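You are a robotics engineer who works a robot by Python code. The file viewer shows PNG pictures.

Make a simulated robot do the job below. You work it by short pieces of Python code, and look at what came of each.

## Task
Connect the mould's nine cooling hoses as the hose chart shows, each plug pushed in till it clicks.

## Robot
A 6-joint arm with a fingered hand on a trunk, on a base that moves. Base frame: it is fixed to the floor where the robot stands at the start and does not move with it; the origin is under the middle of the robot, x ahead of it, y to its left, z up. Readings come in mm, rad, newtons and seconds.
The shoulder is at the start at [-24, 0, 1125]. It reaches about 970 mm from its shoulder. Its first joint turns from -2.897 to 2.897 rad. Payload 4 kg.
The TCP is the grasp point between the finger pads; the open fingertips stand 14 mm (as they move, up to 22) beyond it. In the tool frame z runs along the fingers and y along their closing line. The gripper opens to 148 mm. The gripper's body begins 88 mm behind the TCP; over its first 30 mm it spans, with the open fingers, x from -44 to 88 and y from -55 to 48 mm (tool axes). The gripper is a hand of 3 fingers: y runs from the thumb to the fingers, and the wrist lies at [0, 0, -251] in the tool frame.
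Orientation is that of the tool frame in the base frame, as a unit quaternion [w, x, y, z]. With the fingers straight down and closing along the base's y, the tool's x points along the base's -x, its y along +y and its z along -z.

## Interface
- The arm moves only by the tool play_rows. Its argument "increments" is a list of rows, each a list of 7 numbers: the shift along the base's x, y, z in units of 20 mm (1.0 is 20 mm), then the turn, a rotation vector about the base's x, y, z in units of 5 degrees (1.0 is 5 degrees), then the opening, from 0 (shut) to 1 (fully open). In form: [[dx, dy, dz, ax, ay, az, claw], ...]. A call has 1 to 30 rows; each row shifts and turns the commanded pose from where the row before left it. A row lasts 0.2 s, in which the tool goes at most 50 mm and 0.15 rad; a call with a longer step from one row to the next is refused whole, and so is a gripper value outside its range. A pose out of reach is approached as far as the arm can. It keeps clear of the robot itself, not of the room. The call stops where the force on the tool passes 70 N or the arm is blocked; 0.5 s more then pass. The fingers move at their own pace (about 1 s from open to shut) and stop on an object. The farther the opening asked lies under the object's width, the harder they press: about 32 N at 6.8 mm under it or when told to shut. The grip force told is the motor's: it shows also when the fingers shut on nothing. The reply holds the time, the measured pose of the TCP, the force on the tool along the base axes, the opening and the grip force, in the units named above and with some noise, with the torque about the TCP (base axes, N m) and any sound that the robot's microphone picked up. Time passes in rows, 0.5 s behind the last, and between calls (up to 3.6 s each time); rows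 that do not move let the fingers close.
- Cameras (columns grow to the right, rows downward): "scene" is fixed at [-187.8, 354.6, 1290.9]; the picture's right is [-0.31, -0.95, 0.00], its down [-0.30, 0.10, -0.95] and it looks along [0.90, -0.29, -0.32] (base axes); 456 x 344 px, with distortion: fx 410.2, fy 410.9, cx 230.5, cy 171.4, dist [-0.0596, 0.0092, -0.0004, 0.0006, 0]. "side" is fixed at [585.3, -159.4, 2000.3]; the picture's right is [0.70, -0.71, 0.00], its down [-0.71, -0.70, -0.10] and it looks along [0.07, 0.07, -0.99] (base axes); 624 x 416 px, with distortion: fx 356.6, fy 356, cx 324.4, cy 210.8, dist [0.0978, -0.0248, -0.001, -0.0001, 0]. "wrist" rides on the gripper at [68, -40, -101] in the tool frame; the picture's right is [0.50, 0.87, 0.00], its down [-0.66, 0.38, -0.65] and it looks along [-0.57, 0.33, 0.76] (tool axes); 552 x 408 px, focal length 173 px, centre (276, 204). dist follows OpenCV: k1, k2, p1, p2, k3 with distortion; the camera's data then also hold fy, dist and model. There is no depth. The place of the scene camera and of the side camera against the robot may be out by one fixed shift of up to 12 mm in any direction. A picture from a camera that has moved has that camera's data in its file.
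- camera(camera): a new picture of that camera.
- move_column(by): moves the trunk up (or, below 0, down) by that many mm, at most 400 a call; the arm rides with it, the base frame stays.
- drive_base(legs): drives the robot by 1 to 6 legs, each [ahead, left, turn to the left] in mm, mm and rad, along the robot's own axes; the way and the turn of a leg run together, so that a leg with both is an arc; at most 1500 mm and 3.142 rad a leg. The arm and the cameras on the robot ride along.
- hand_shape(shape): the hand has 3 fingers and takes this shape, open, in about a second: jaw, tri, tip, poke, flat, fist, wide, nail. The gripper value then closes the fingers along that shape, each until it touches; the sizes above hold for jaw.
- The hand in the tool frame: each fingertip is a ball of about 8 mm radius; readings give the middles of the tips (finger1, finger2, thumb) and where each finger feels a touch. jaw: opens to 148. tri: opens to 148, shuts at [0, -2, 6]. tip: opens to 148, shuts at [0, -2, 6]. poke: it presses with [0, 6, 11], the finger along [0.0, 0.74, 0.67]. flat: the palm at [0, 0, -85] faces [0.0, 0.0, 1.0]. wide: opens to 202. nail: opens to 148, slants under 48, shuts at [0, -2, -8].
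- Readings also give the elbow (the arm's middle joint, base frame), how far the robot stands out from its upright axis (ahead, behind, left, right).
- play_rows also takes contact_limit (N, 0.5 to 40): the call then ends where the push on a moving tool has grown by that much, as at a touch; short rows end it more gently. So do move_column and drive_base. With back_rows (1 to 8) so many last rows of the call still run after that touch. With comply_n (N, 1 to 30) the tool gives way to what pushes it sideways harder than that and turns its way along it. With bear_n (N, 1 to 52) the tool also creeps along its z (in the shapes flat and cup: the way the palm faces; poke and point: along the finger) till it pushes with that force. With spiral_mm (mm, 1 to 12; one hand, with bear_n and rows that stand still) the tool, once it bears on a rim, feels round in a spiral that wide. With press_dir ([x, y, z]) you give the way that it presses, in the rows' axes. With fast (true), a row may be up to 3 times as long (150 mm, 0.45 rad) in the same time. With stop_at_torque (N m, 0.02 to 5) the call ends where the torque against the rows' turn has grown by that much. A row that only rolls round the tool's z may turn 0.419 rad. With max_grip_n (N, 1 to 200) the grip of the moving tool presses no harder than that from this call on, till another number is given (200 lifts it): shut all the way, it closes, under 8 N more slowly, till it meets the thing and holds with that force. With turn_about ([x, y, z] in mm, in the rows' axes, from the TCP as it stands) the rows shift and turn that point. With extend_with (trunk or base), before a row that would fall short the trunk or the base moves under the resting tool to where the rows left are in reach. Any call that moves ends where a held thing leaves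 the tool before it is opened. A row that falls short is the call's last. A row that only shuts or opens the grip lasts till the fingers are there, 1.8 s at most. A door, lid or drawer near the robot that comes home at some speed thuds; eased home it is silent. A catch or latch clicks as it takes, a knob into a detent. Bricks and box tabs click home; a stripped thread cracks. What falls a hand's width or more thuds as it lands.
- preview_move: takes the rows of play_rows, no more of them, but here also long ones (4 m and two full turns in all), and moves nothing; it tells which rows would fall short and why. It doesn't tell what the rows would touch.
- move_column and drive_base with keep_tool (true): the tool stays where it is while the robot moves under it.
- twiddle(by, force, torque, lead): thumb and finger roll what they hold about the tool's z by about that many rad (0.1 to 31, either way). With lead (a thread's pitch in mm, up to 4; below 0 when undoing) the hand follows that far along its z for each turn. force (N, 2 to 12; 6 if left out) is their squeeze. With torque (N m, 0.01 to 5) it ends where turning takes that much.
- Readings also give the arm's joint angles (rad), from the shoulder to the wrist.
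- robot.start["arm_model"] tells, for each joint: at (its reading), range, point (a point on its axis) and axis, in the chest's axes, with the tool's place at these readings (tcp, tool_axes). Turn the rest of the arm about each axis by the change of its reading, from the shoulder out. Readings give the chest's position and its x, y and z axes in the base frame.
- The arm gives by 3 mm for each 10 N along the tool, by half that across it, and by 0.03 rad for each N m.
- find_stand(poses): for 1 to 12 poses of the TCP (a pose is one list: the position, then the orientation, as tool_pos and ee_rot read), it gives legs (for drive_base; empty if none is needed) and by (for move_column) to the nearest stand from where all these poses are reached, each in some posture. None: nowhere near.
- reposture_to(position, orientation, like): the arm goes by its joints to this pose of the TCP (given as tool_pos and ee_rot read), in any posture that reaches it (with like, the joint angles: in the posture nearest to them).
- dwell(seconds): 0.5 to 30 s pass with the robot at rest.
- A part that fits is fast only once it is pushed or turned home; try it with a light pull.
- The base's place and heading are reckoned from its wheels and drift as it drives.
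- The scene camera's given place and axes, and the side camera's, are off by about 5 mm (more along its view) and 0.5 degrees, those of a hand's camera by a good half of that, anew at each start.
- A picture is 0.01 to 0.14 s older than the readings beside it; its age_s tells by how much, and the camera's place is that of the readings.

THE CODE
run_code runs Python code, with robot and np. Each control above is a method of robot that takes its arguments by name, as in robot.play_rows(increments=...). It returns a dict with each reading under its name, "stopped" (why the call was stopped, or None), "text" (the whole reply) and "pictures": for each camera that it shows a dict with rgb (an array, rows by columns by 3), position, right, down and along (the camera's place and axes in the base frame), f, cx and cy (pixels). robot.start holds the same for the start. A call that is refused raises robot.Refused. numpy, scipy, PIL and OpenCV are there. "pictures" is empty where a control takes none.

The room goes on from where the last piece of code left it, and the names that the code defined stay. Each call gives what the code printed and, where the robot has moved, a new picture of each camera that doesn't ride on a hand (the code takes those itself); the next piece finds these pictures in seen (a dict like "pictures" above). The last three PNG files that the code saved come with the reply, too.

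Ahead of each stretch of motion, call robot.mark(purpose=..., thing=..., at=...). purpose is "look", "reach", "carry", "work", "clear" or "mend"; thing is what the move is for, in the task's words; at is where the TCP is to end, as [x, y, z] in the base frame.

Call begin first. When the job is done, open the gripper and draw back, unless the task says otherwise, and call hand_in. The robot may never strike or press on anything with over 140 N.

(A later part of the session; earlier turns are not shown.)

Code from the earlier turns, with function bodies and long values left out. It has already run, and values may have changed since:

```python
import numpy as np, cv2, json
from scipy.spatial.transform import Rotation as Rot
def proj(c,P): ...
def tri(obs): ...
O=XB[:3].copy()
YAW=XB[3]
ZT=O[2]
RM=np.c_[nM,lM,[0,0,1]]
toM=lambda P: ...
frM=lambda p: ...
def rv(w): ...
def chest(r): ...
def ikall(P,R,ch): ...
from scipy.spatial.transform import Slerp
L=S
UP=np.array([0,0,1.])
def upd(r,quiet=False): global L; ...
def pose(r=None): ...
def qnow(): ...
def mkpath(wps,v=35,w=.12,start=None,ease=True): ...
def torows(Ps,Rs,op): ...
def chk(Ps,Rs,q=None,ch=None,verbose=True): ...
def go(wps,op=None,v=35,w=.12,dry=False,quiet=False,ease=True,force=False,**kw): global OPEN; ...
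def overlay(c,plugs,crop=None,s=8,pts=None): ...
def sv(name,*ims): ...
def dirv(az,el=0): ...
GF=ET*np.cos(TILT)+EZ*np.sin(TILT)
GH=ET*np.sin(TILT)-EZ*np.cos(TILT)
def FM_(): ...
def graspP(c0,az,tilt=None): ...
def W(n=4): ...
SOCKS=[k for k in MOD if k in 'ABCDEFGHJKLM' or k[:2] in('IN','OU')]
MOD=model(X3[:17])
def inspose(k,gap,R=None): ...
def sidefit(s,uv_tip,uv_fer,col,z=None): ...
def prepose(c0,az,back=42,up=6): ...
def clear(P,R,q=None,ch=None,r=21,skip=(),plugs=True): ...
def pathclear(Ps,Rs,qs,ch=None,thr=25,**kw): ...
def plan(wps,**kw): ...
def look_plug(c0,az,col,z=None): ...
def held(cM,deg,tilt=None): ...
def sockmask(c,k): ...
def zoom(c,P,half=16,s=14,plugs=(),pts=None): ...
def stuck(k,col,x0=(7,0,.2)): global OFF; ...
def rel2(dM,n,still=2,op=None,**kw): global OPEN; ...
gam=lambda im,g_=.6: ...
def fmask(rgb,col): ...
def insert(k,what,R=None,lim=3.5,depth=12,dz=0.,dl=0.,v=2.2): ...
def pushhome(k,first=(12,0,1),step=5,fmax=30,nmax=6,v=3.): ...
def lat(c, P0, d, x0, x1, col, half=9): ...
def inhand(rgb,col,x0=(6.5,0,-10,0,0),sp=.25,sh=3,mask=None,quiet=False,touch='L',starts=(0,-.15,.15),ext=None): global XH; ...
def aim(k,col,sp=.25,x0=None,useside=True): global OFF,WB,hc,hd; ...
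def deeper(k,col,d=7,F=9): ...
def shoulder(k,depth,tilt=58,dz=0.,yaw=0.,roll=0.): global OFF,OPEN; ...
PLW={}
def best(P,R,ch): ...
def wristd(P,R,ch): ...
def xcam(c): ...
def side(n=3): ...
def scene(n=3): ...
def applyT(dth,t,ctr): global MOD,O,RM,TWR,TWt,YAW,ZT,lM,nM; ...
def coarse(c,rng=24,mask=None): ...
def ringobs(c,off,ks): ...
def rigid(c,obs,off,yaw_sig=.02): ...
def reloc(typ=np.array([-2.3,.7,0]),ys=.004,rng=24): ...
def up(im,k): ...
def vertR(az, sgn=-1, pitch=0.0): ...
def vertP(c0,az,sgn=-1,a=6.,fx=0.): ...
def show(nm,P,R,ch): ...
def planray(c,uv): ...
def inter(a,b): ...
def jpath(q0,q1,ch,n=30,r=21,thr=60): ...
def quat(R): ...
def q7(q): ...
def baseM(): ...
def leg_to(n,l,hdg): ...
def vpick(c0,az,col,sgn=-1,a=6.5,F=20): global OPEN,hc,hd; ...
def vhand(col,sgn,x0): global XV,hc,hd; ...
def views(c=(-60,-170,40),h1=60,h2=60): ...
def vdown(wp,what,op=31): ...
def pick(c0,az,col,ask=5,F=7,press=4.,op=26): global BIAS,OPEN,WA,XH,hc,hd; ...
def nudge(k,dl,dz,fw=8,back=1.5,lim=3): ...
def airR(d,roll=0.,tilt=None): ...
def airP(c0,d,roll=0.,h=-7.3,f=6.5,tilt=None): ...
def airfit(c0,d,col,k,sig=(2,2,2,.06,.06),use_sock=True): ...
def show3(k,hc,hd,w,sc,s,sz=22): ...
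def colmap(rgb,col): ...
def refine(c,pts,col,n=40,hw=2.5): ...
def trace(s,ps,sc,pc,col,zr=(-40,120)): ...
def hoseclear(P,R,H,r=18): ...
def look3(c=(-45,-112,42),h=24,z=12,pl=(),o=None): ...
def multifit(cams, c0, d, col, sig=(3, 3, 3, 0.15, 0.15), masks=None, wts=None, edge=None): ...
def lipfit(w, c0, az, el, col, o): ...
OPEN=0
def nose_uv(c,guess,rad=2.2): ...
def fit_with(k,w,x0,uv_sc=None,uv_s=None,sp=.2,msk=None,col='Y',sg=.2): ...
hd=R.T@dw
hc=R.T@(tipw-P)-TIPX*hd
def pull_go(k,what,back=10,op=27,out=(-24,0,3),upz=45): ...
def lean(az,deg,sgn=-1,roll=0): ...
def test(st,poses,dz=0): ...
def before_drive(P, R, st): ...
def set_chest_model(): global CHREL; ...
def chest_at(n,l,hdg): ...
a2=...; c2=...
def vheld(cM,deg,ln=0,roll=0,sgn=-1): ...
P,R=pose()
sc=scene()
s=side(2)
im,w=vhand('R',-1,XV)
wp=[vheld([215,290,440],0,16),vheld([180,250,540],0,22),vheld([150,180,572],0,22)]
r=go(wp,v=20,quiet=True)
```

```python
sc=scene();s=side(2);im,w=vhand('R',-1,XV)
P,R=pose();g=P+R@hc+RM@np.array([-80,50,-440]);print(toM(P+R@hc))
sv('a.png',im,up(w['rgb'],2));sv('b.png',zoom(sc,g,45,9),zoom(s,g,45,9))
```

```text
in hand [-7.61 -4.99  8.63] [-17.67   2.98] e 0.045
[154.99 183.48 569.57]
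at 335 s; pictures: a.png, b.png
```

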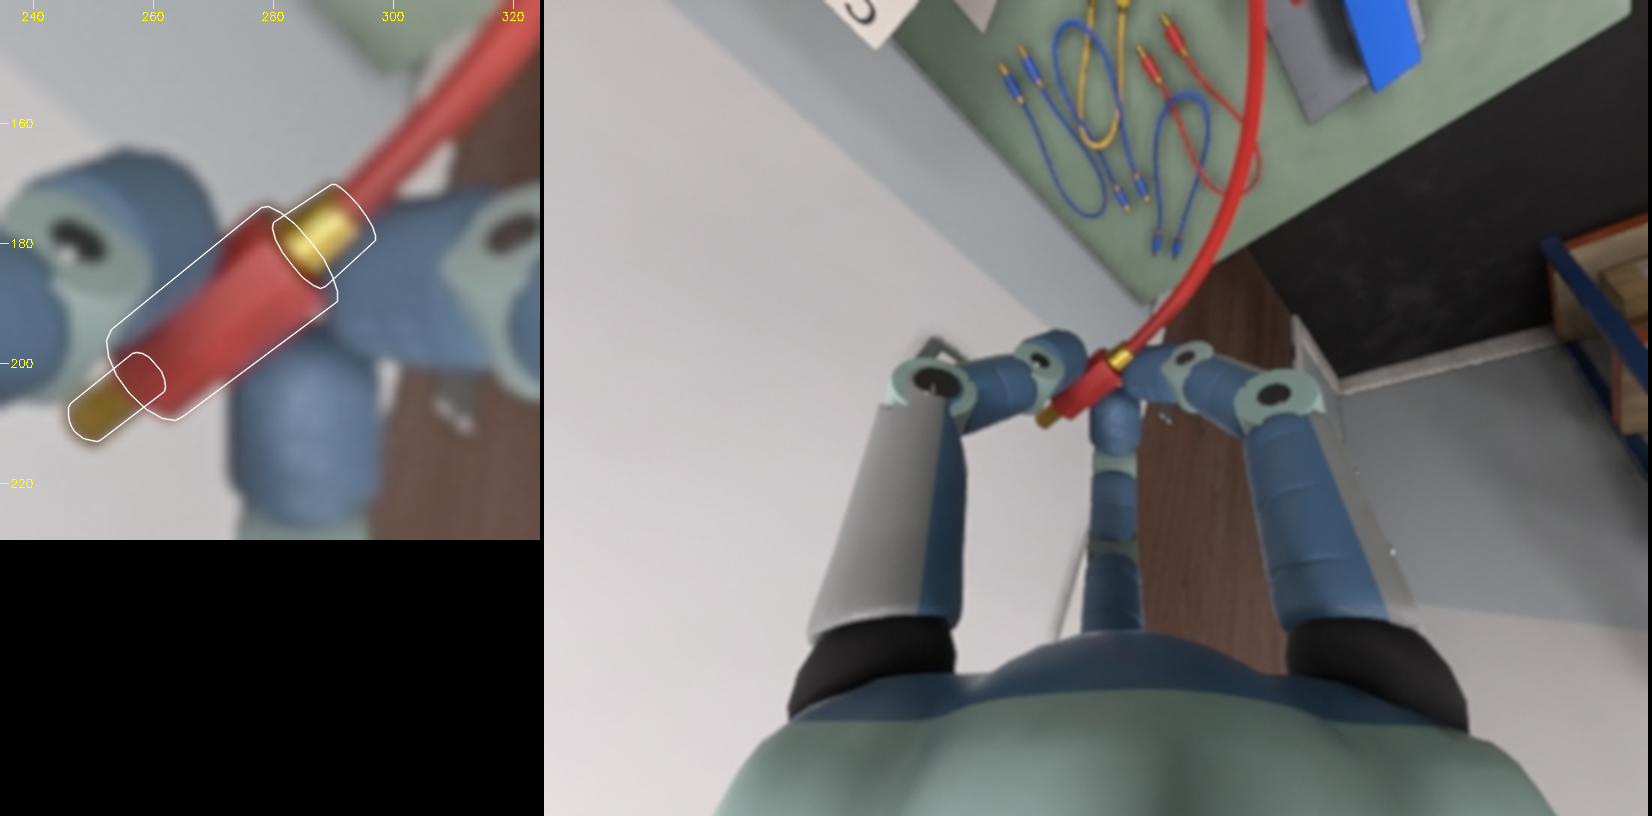

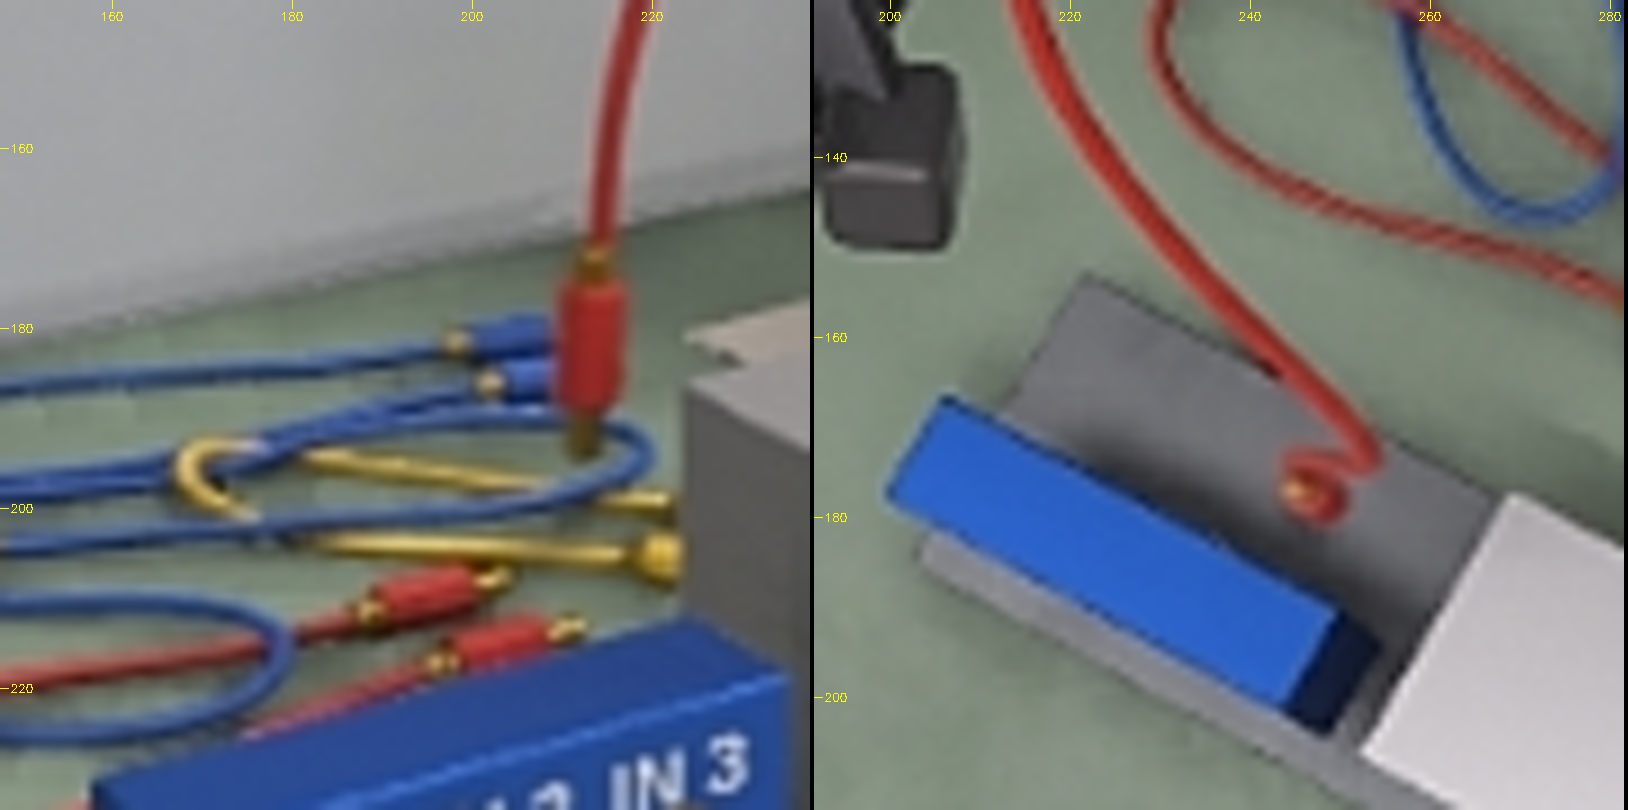

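```python
hc,hd=np.array([-6,-5.5,7.]),np.array([-np.cos(.29),-np.sin(.29),0])
t2=tri([(sc,(212,194.3)),(s,(248.3,179))]);P,R=pose();rel_=(t2[0]-P-R@hc)@RM;print(toM(t2[0]),t2[1],rel_)
tg=np.array([4,-163,0])-rel_;print(tg)
wp=[vheld([125,60,575],0,22),vheld([tg[0],-110,575],0,22),vheld([tg[0],tg[1],565],0,22)]
plan(wp,v=20);print([round(wristd(*p,chest(L))) for p in wp])
```

```text
[ 64.34 194.91 115.02] [array([0.5, 0.1]), array([-0.1, -0.3])] [ -88.74   12.37 -455.54]
[  92.74 -175.37  455.54]
rows 20 ikerr 0.0000 margin 0.38 maxstep 0.05 minJ6 1.49 qend [ 0.94  0.3   0.88  0.31  1.62 -2.52]
clear {}
[648, 666, 684]
at 335 s; pictures: none, as the robot has not moved
```

```python
def gos(wps,n,op=None,dry=False,**kw):
    # as go, but with a smooth bell-shaped speed over n rows (less swing)
    global OPEN
    Ps,Rs=mkpath(wps,v=2,w=.01,ease=False);m=len(Ps)-1;t=np.linspace(0,1,n+1);u=(t-np.sin(2*np.pi*t)/(2*np.pi)*.9)*m
    Pn=np.array([np.interp(u,np.arange(m+1),Ps[:,i]) for i in range(3)]).T;Rn=Slerp(np.arange(m+1),Rot.from_matrix(Rs))(np.clip(u,0,m)).as_matrix()
    ok,qs=chk(Pn,Rn);pathclear(Pn,Rn,qs,r=16)
    if dry or not ok:return None
    if op is not None:OPEN=op
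    return upd(robot.play_rows(increments=torows(Pn,Rn,OPEN),**kw),True)
wp=[vheld([138,130,592],0,22),vheld([100,-60,592],0,22),vheld([93,-160,586],0,22),vheld([93,-175,570],0,22)]
r=gos(wp,22);print(r['stopped'],r['gripper_force'],L['fingertips'],L.get('touch'))
```

```text
rows 22 ikerr 0.0002 margin 0.32 maxstep 0.09 minJ6 1.51 qend [ 0.94  0.31  0.85  0.31  1.65 -2.52]
clear {}
None 14.3 [[8.4, 9.1, 2.8], [-6.0, 7.8, 1.8], [-0.1, -17.7, 6.0]] [[5.0, 5.1, 4.8], [-5.5, 3.0, 4.7], [-0.7, -12.2, 6.3]]
at 340 s; pictures: scene, side
```

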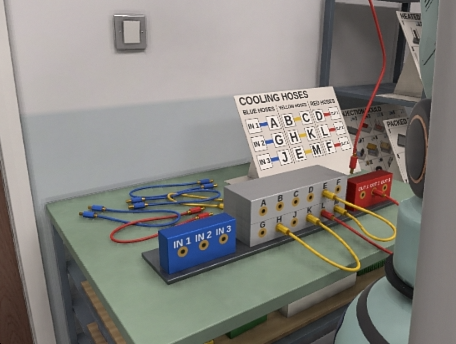

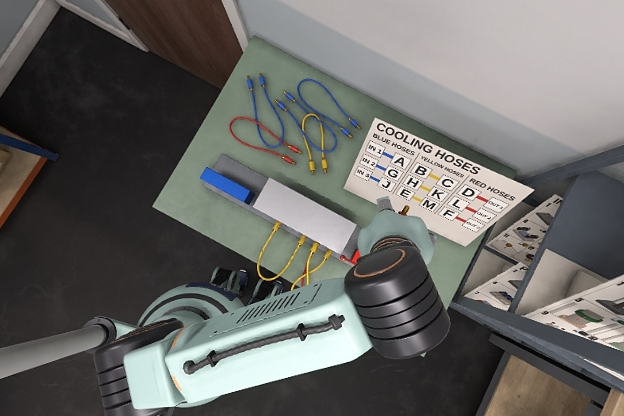

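```python
sc=scene();s=side(3);w=W(2);P,R=pose();g=P+R@hc+RM@rel_;print(toM(g))
sv('a.png',zoom(sc,g,40,10,pts=proj(sc,[g])),zoom(s,g,40,10,pts=proj(s,[g])));sv('b.png',up(w['rgb'],2))
```

```text
[   3.01 -163.82  116.33]
at 341 s; pictures: a.png, b.png
```

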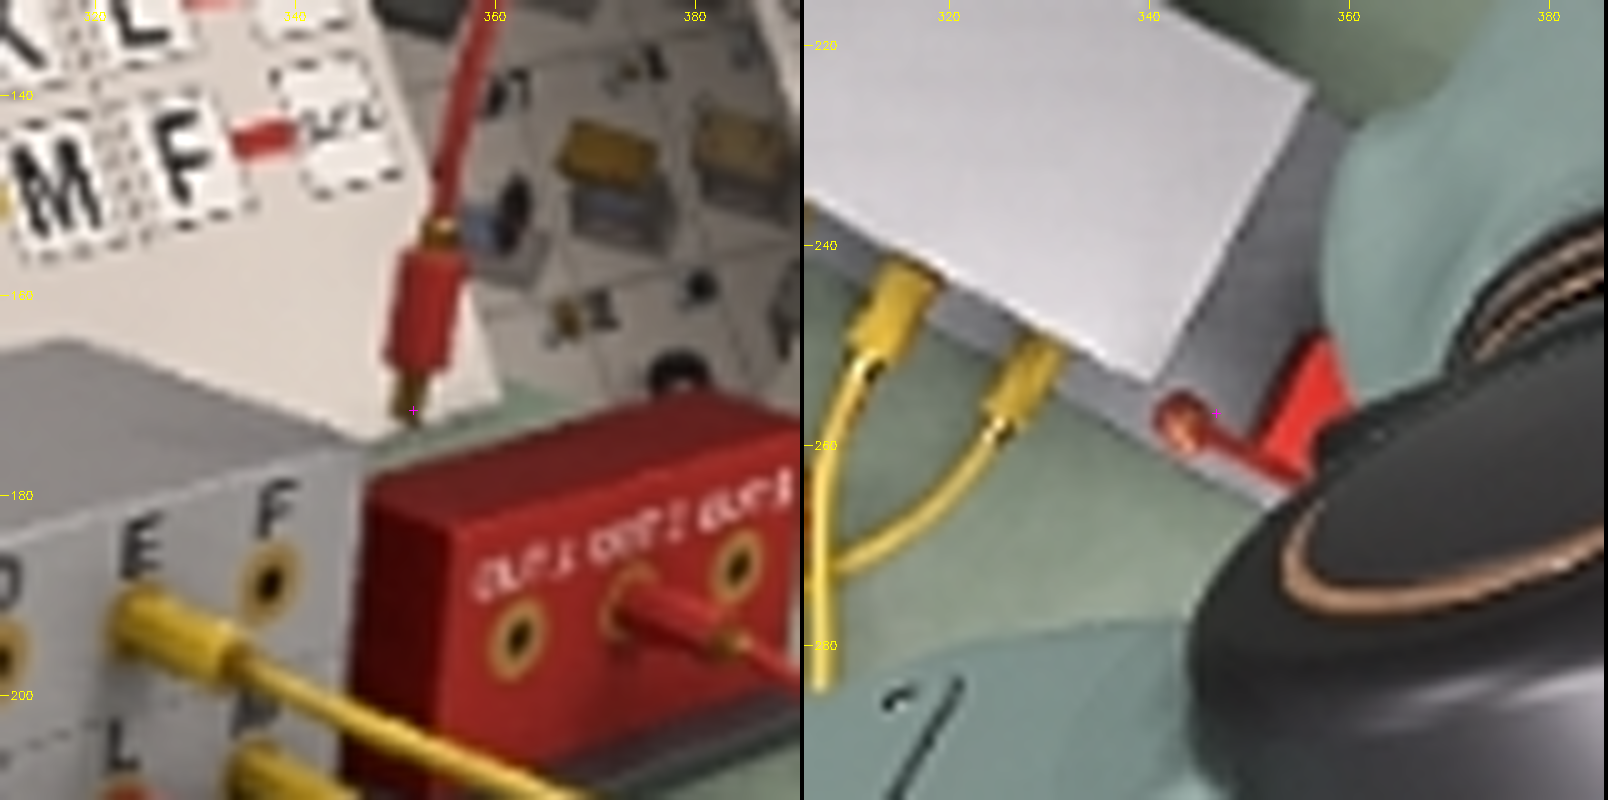

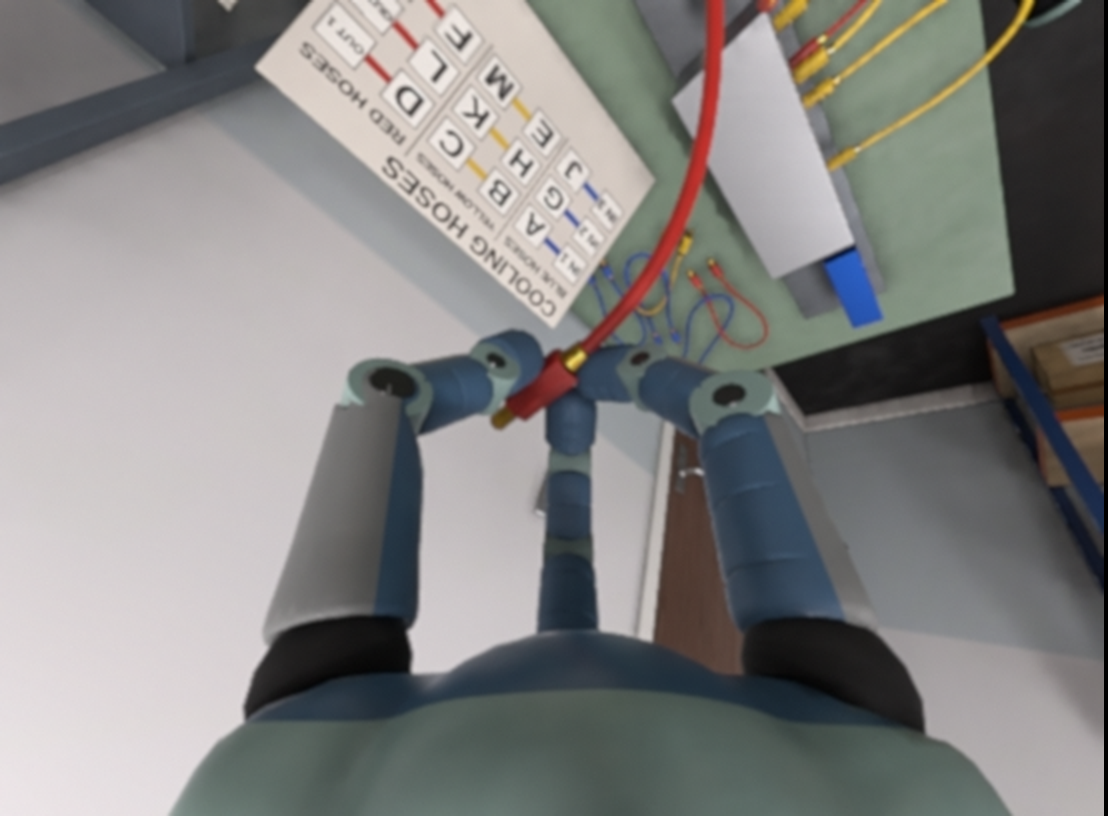

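```python
wp=[vheld([108,-183,540],0,22),vheld([110,-183,466],0,22),vheld([70,-178,415],-6,20),vheld([35,-178,330],-10,14)]
r=gos(wp,19);print(r['stopped'],r['gripper_force'],L['fingertips'])
sc,s,w=views((-20,-163,60),45,45)
```

```text
rows 19 ikerr 0.0001 margin 0.36 maxstep 0.12 minJ6 1.01 qend [ 0.93  0.16  1.73  0.22  1.01 -2.5 ]
clear {}
None 14.4 [[8.4, 9.1, 2.8], [-5.7, 7.3, 1.6], [-0.1, -17.7, 6.0]]
at 345 s; pictures: scene, side, a.png, b.png
```

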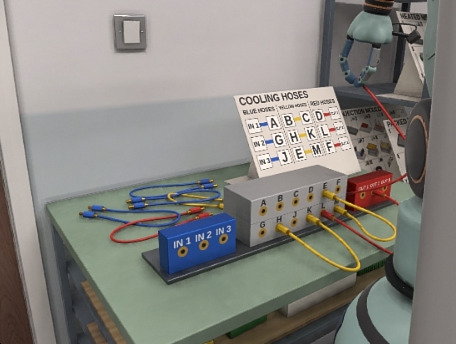

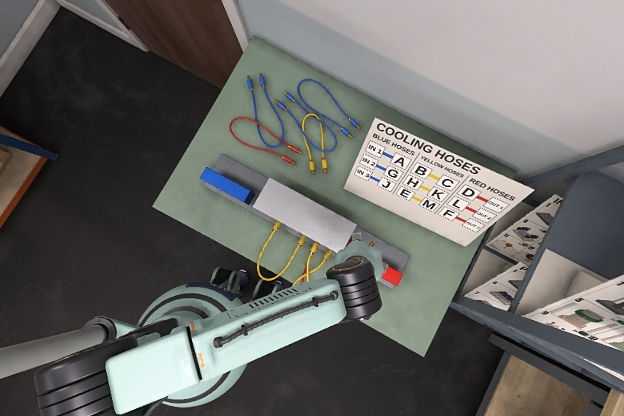

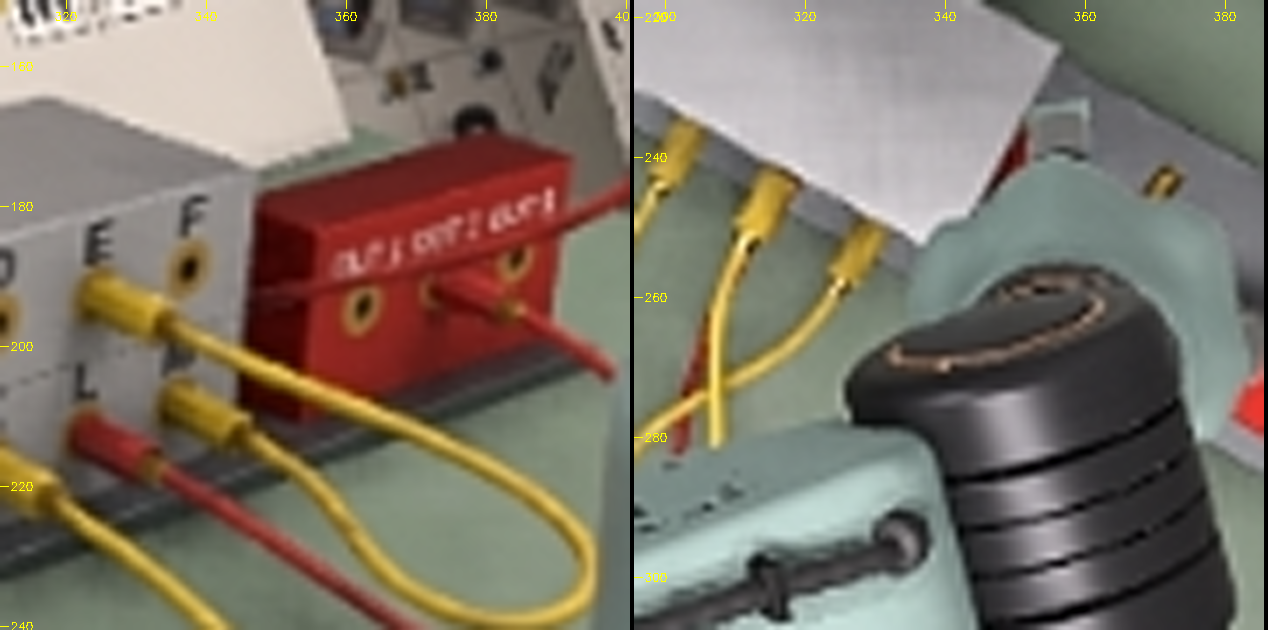

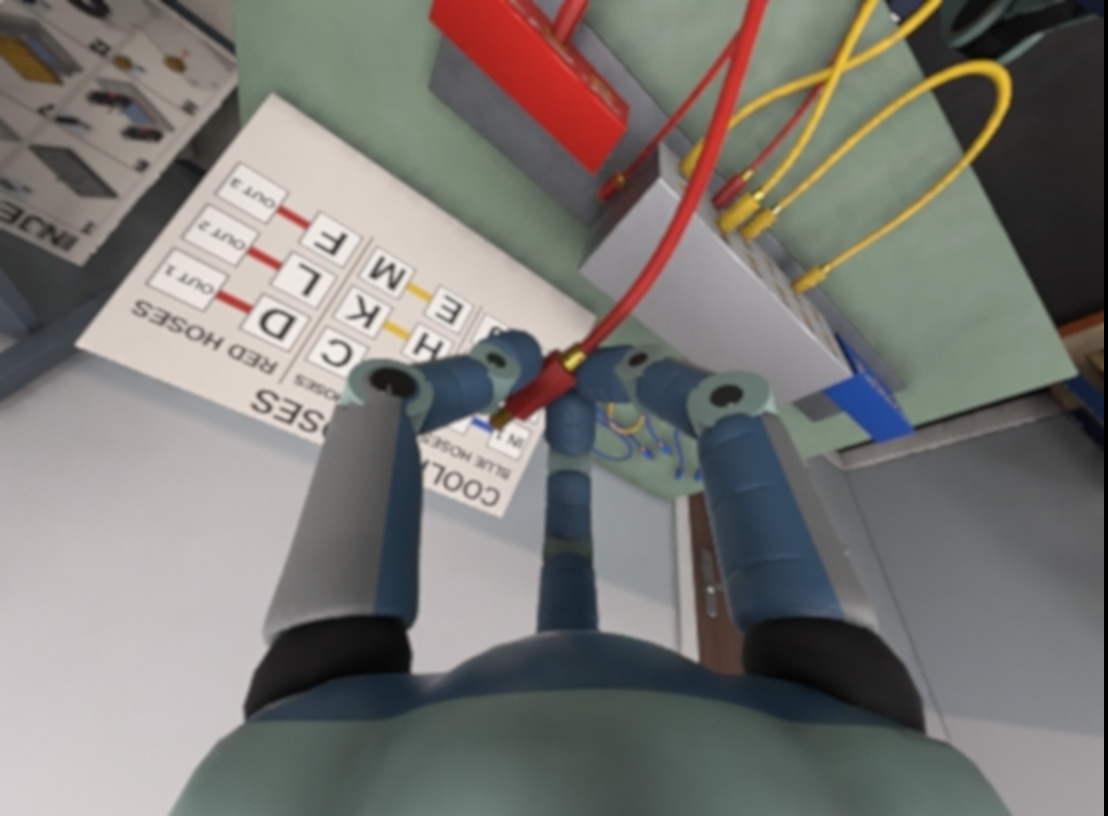

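```python
wp=[vheld([-15,-190,270],-6,8),vheld([-48,-200,190],-3,3),vheld([-56,-203,115],-2,0)]
r=gos(wp,15);print(r['stopped'],r['gripper_force'],L['fingertips'])
sc,s,w=views((-20,-163,30),45,45)
```

```text
rows 15 ikerr 0.0001 margin 0.29 maxstep 0.05 minJ6 0.67 qend [ 1.01  0.44  1.99  0.1   0.67 -2.7 ]
clear {}
None 13.8 [[8.4, 9.1, 2.8], [-5.7, 7.3, 1.6], [-0.1, -17.7, 6.0]]
at 348 s; pictures: scene, side, a.png, b.png
```

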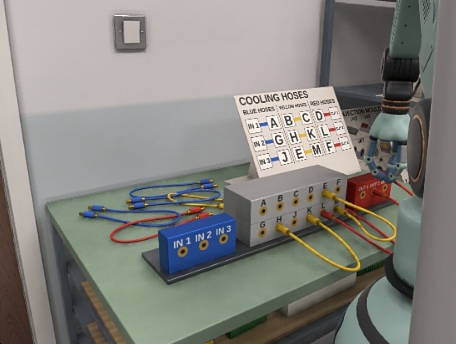

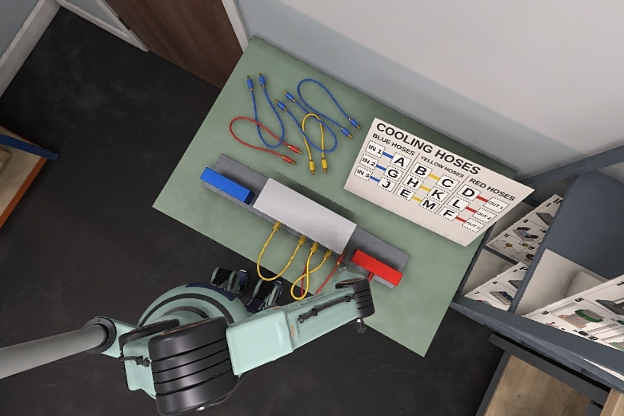

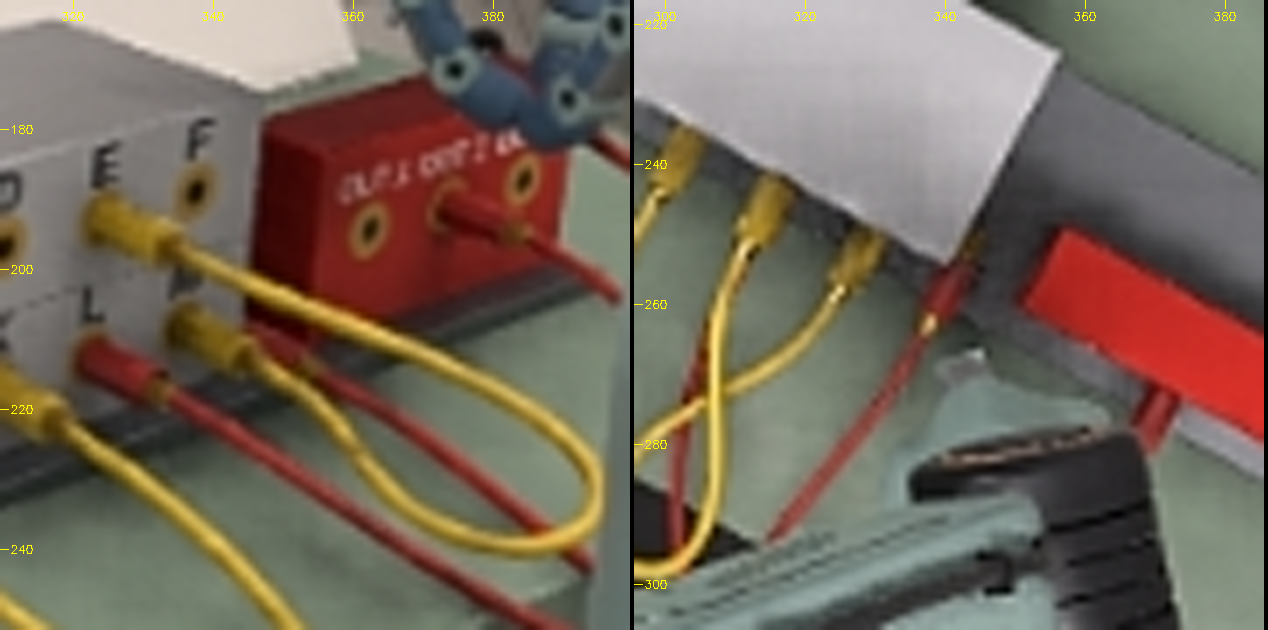

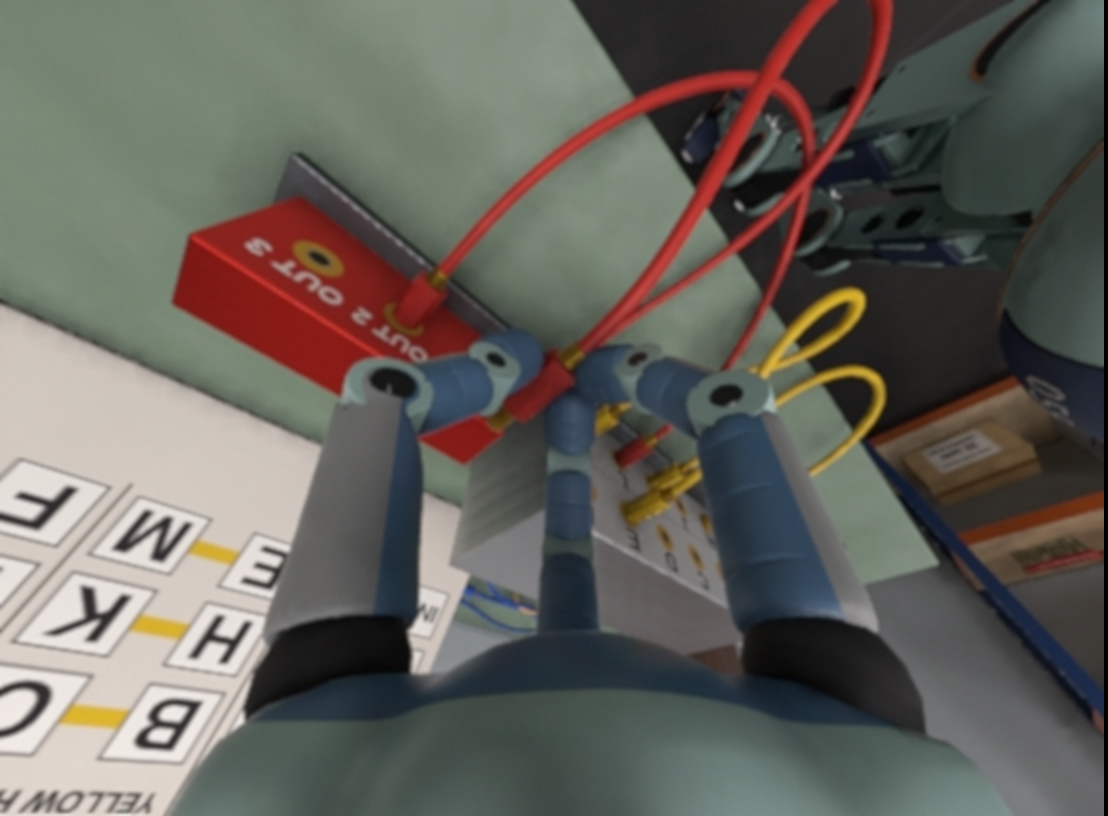

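```python
cA,aA=sidefit(s,(344.7,249.5),(337.3,264),'R',z=ZT+15.2)
wp=[vheld([-66,-226,100],-2,0),vheld([-72,-228,80],-2,0)]
r=go(wp,v=12,quiet=True);print(r['stopped'],r['gripper_force'],L['fingertips'])
sc,s,w=views((-20,-163,30),30,30)
```

```text
side fit M [  -8.13 -154.66   15.2 ] dir -1.6 err 0.09
None 13.9 [[7.6, 8.4, 5.6], [-5.7, 7.3, 1.6], [-0.1, -17.7, 6.0]]
at 350 s; pictures: scene, side, a.png, b.png
```

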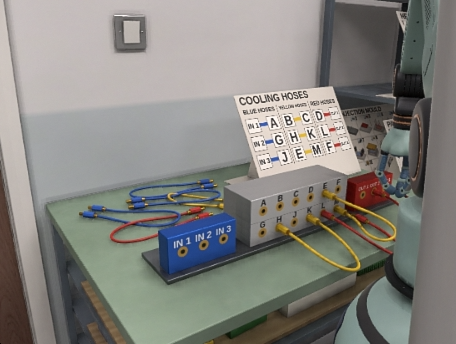

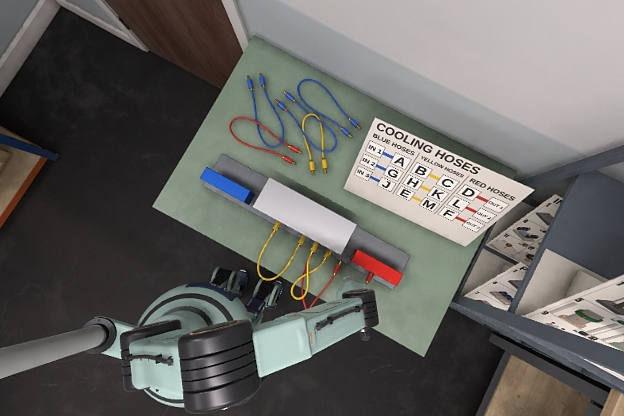

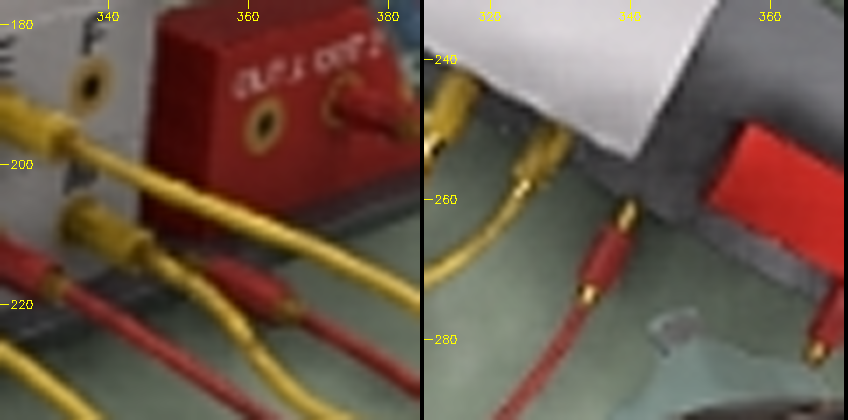

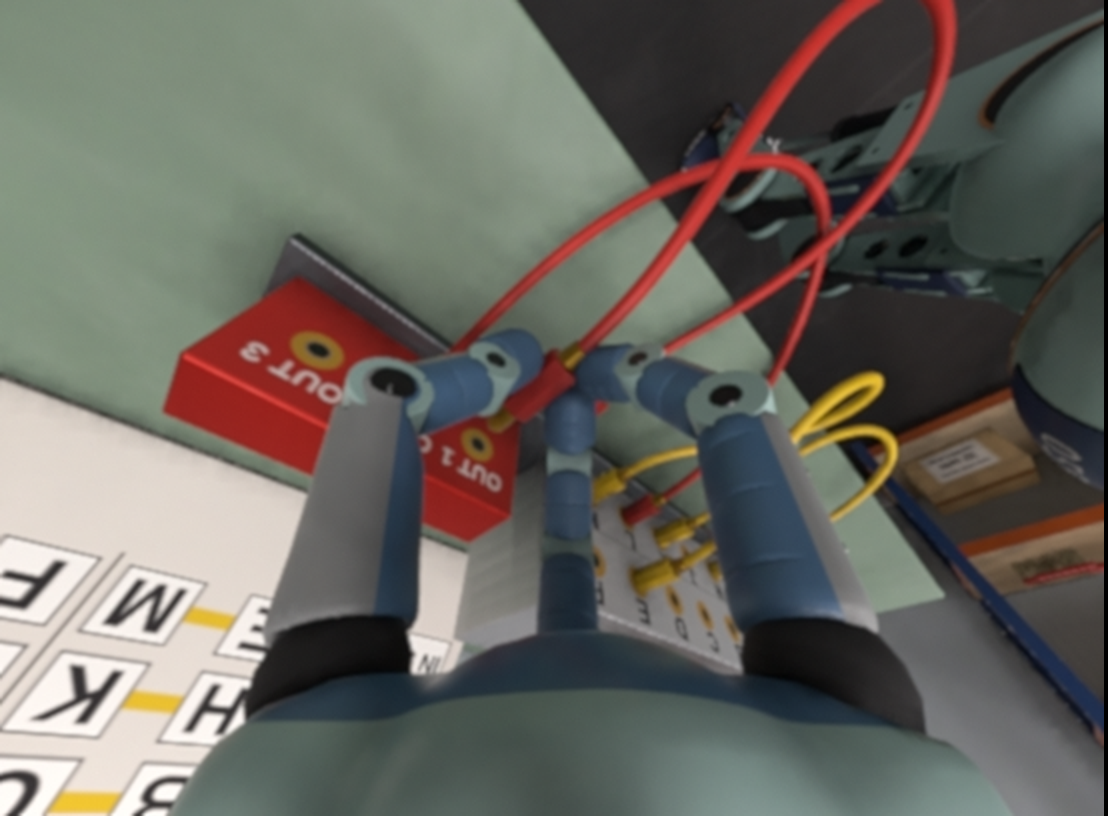

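```python
wp=[vheld([-62,-206,55],-4,2),vheld([-58,-199,18],-5,2)];b=plan(wp,v=14,r=23)
if min(v[0] for k,v in b.items() if k!='table')>0:
    r=vdown(wp,'red hose D-OUT1',op=30)
sc,s,w=views((-50,-180,20),40,40)
```

```text
rows 7 ikerr 0.0001 margin 0.22 maxstep 0.05 minJ6 0.40 qend [ 1.01  0.64  2.05  0.21  0.4  -2.77]
clear {'mould': (22.6, 'sph16', 'row7'), 'red': (22.5, 'sph16', 'row7'), 'plate': (22.9, 'sph12', 'row7'), 'table': (13.8, 'sph1', 'row7'), 'plugOUT2': (9.2, 'sph25', 'row7')}
STOPPED stopped in row 5: the force on the tool changed by as much as was asked; the commanded pose now lies on the row's line, as far along as the tool got
plug at [ -57.82 -199.63    8.01] [-0.58 -0.56  0.5 ]
at 357 s; pictures: scene, side, a.png, b.png
```

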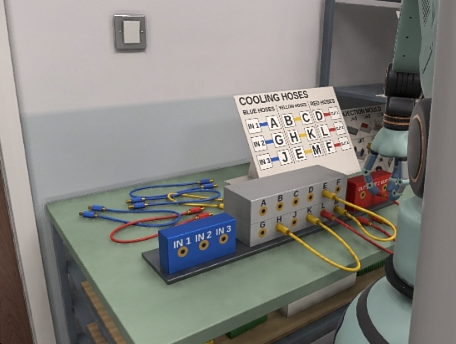

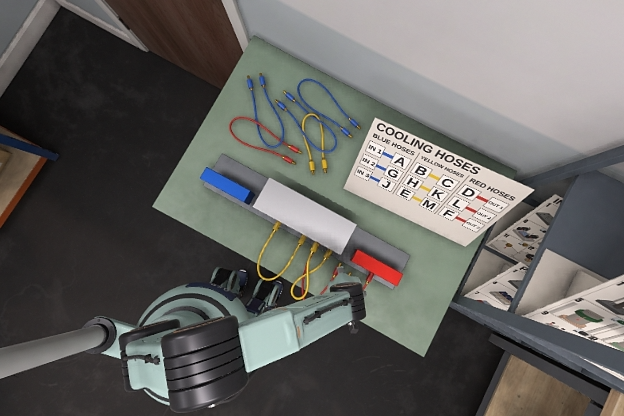

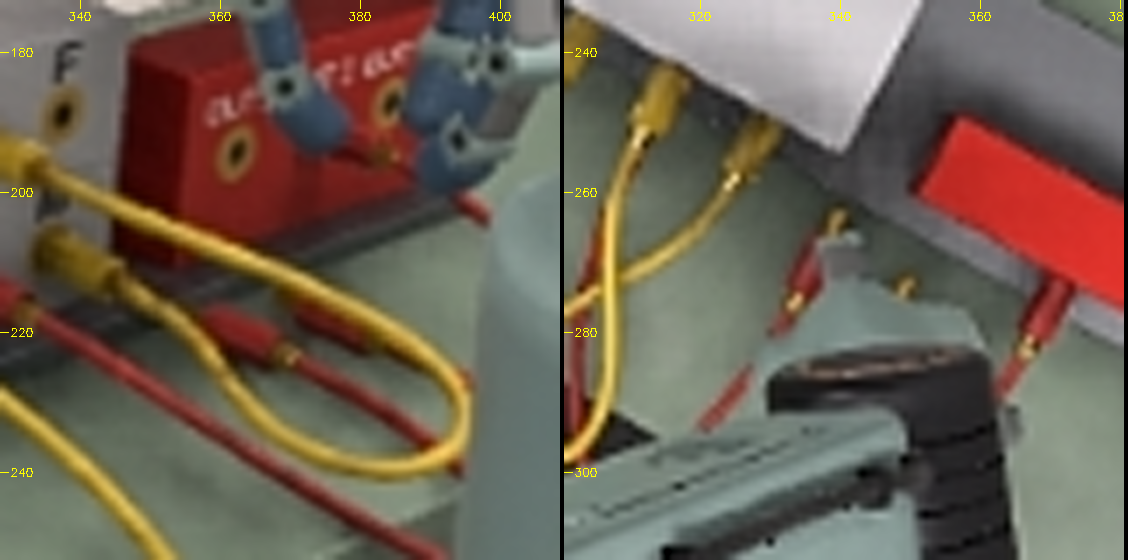

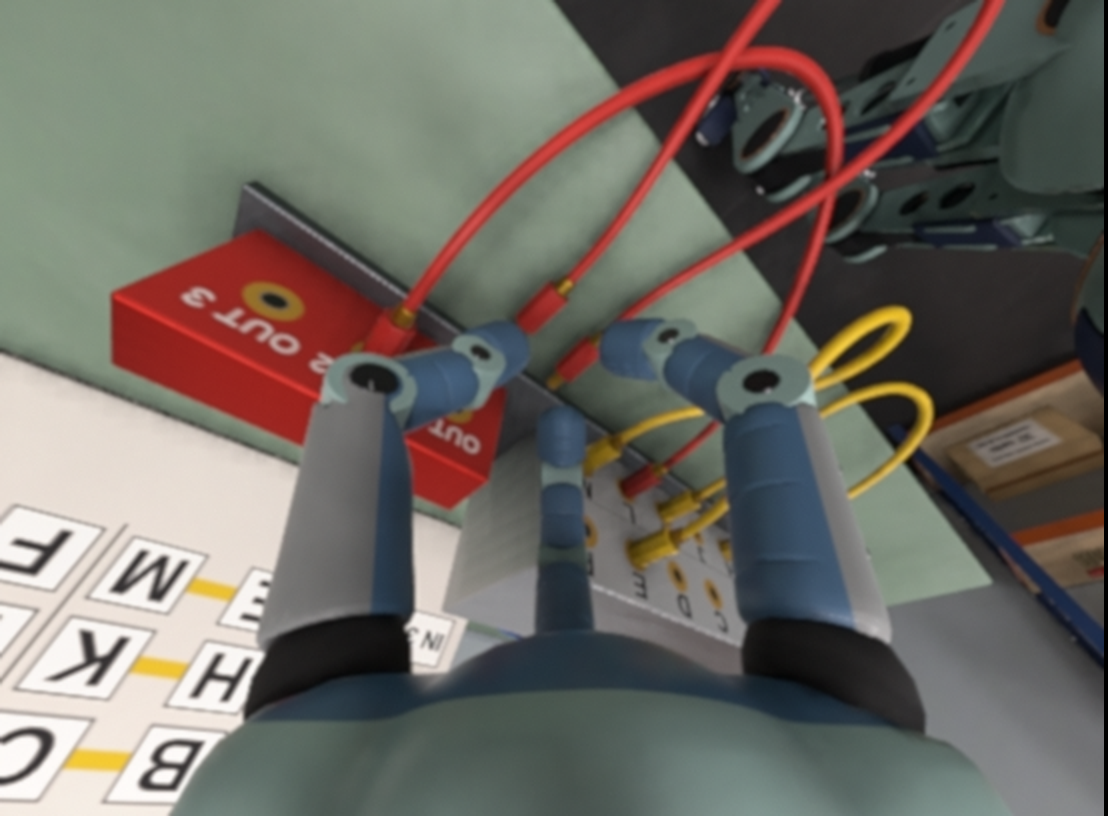

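```python
cA,aA=frM([-46,-156.5,7.6]),YAW+np.radians(1);PLW['cur']=(cA,aA)
hc=GF*4.5+GH*-2;hd=GF*np.cos(.2)-GH*np.sin(.2);OFF=np.zeros(3)
ps=[inspose('D',g) for g in(30,-13)]+[inspose('OUT1',15),graspP(cA,aA)]
for st in[(-455,205,10),(-455,225,10),(-470,215,10)]:
    test(st,ps);ch=chest_at(*st);print([[q for q in ikall(*p,ch) if q[4]>0][0].round(2).tolist() for p in ps[:2]])
```

```text
(-455, 205, 10) 0 [(308, 0.09), (335, 0.17), (480, 0.66), (443, 0.53)]
[[1.04, 0.73, 2.48, 2.28, 1.18, -2.13], [0.94, 0.72, 2.39, 2.36, 1.12, -2.06]]
(-455, 225, 10) 0 [(323, 0.13), (349, 0.22), (497, 0.72), (460, 0.59)]
[[1.08, 0.73, 2.43, 2.23, 1.15, -2.1], [0.98, 0.73, 2.35, 2.3, 1.1, -2.03]]
(-470, 215, 10) 0 [(324, 0.14), (352, 0.23), (494, 0.72), (459, 0.59)]
[[1.03, 0.73, 2.43, 2.28, 1.15, -2.09], [0.93, 0.73, 2.34, 2.35, 1.09, -2.03]]
at 357 s; pictures: none, as the robot has not moved
```

```python
robot.mark(purpose='reach',thing='red hose D-OUT1, plug for D',at=list(map(float,graspP(cA,aA)[0])))
SI=(-468,212,10)
r=upd(robot.drive_base(legs=[leg_to(*SI)],keep_tool=True),True);print(r['stopped'],baseM(),toM(pose()[0]),qnow())
Pp,Rp=prepose(cA,aA);P,R=pose()
Rm=Slerp([0,1],Rot.from_matrix([R,Rp]))(.8).as_matrix()
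wp=[(frM([-88,-170,88]),Rm),(Pp,Rp)];b=plan(wp,w=.14)
if min(v[0] for v in b.values())>8:
    r=go(wp,op=26/148,w=.14,quiet=True);print(r['stopped'],qnow())
    w=reloc();cA,aA=PLW['cur']
    c1,az,im,w=look_plug(cA,aA,'R')
    sv('a.png',im,overlay(w,[],(160,40,420,280),4,proj(w,[MOD[k] for k in SOCKS])))
```

```text
None [-456.96  215.26   10.24] [ -66.22 -194.82   88.13] [ 0.99  0.72  1.57  0.11  0.78 -2.65]
rows 22 ikerr 0.0000 margin 0.35 maxstep 0.14 minJ6 0.78 qend [ 1.27  0.79  2.08  1.82  0.85 -1.76]
clear {}
None [ 1.27  0.79  2.09  1.81  0.85 -1.75]
['F'] shift M [7.57 2.43 1.  ] yaw deg 0.00 res 0.0 sd yaw 0.23
wrist fit M [ -53.77 -161.97    7.6 ] dir 1.4 moved [-7.8 -5.5  0. ] err 0.032 dP [ 0.24 -1.23  0.39]
at 366 s; pictures: scene, side, a.png
```

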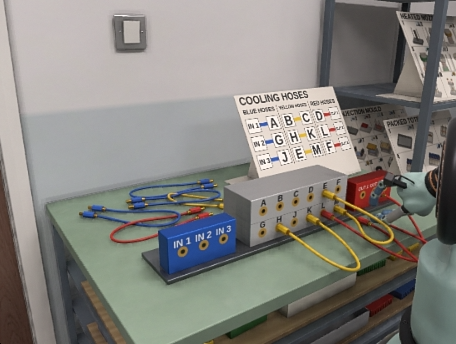

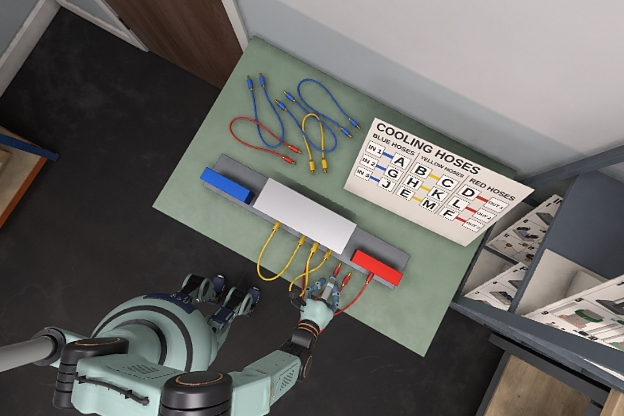

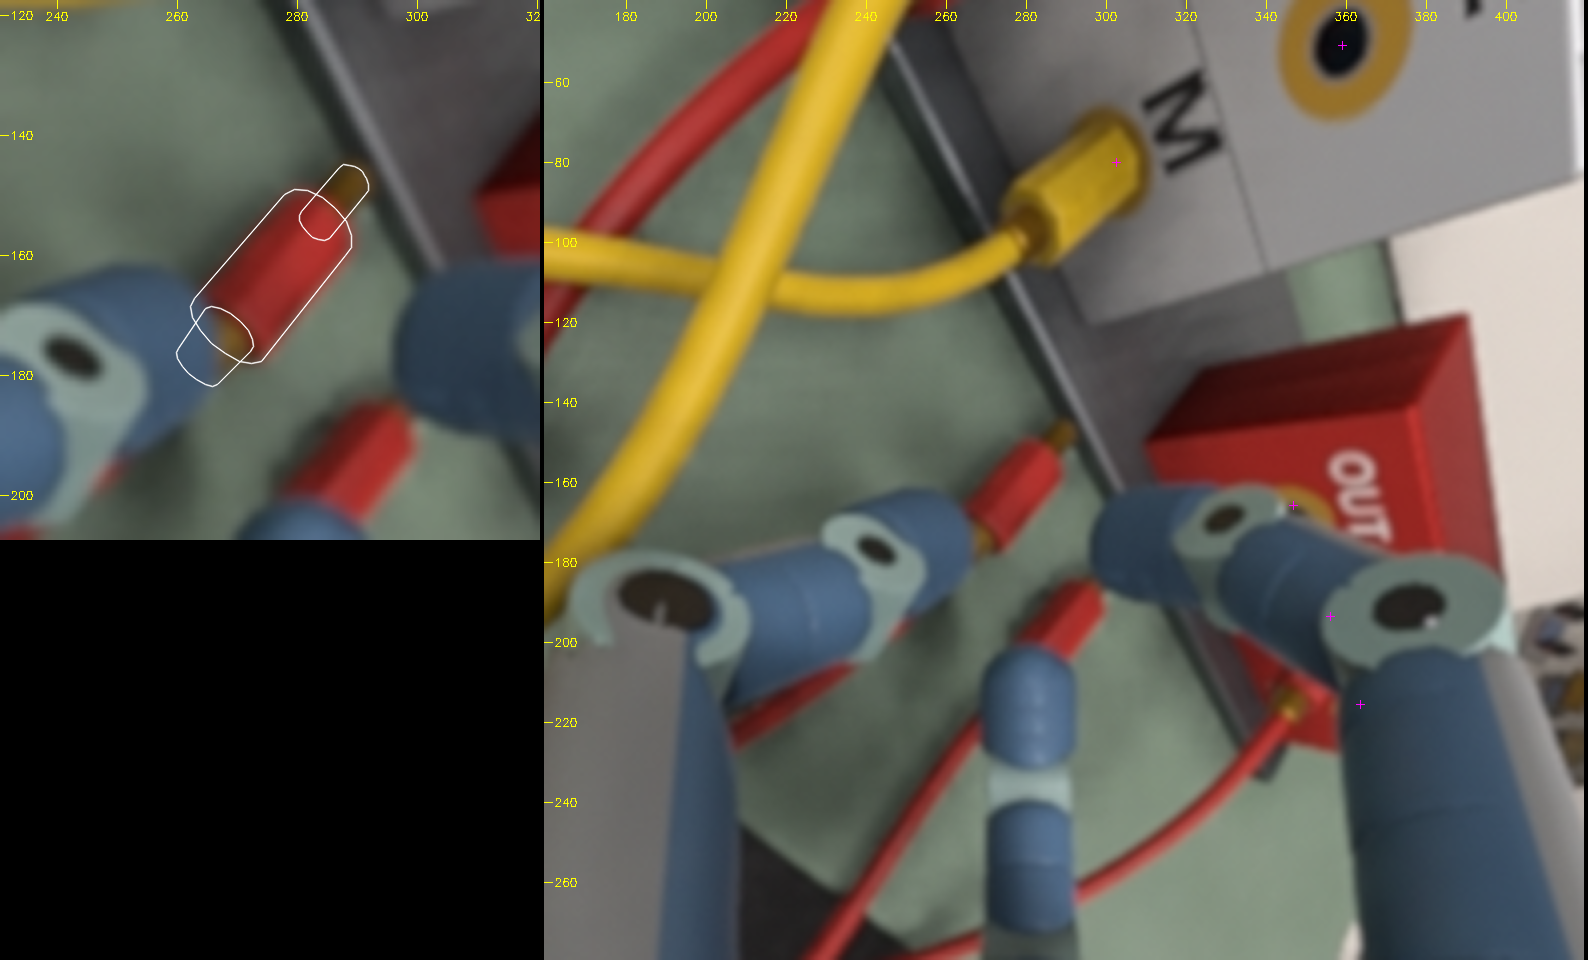

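```python
s=side(6);sv('a.png',zoom(s,frM([-70,-180,8]),26,16))
cB,aB=sidefit(s,(349.8,272.3),(342.3,286.5),'R');cA2,aA2=sidefit(s,(340.2,262.3),(333,276.5),'R')
print(((c1-cA2)@RM).round(1))
for dy in(0,-6,-12):
    Pg,Rg=graspP(cA2,az+np.radians(dy));H=np.array([toM(cB-dirv(aB)*t) for t in range(14,60,3)]);H[:,2]=np.linspace(7.6,4,len(H));B_=np.array([toM(cB-dirv(aB)*t) for t in range(-10,11,3)])
    print(dy,hoseclear(Pg,Rg,H,21),hoseclear(Pg,Rg,B_,21)[0]-4.3)
```

```text
side fit M [ -59.76 -201.17    7.6 ] dir -3.0 err 0.10
side fit M [ -49.01 -162.      7.6 ] dir 1.2 err 0.11
[-4.8  0.   0. ]
0 (np.float64(-7.2), 13, array([ -73.74, -200.43,    7.6 ])) -9.6
-6 (np.float64(-4.8), 13, array([ -76.74, -200.28,    7.36])) -5.4
-12 (np.float64(-2.0), 13, array([ -79.74, -200.12,    7.12])) -1.1999999999999997
at 366 s; pictures: a.png
```

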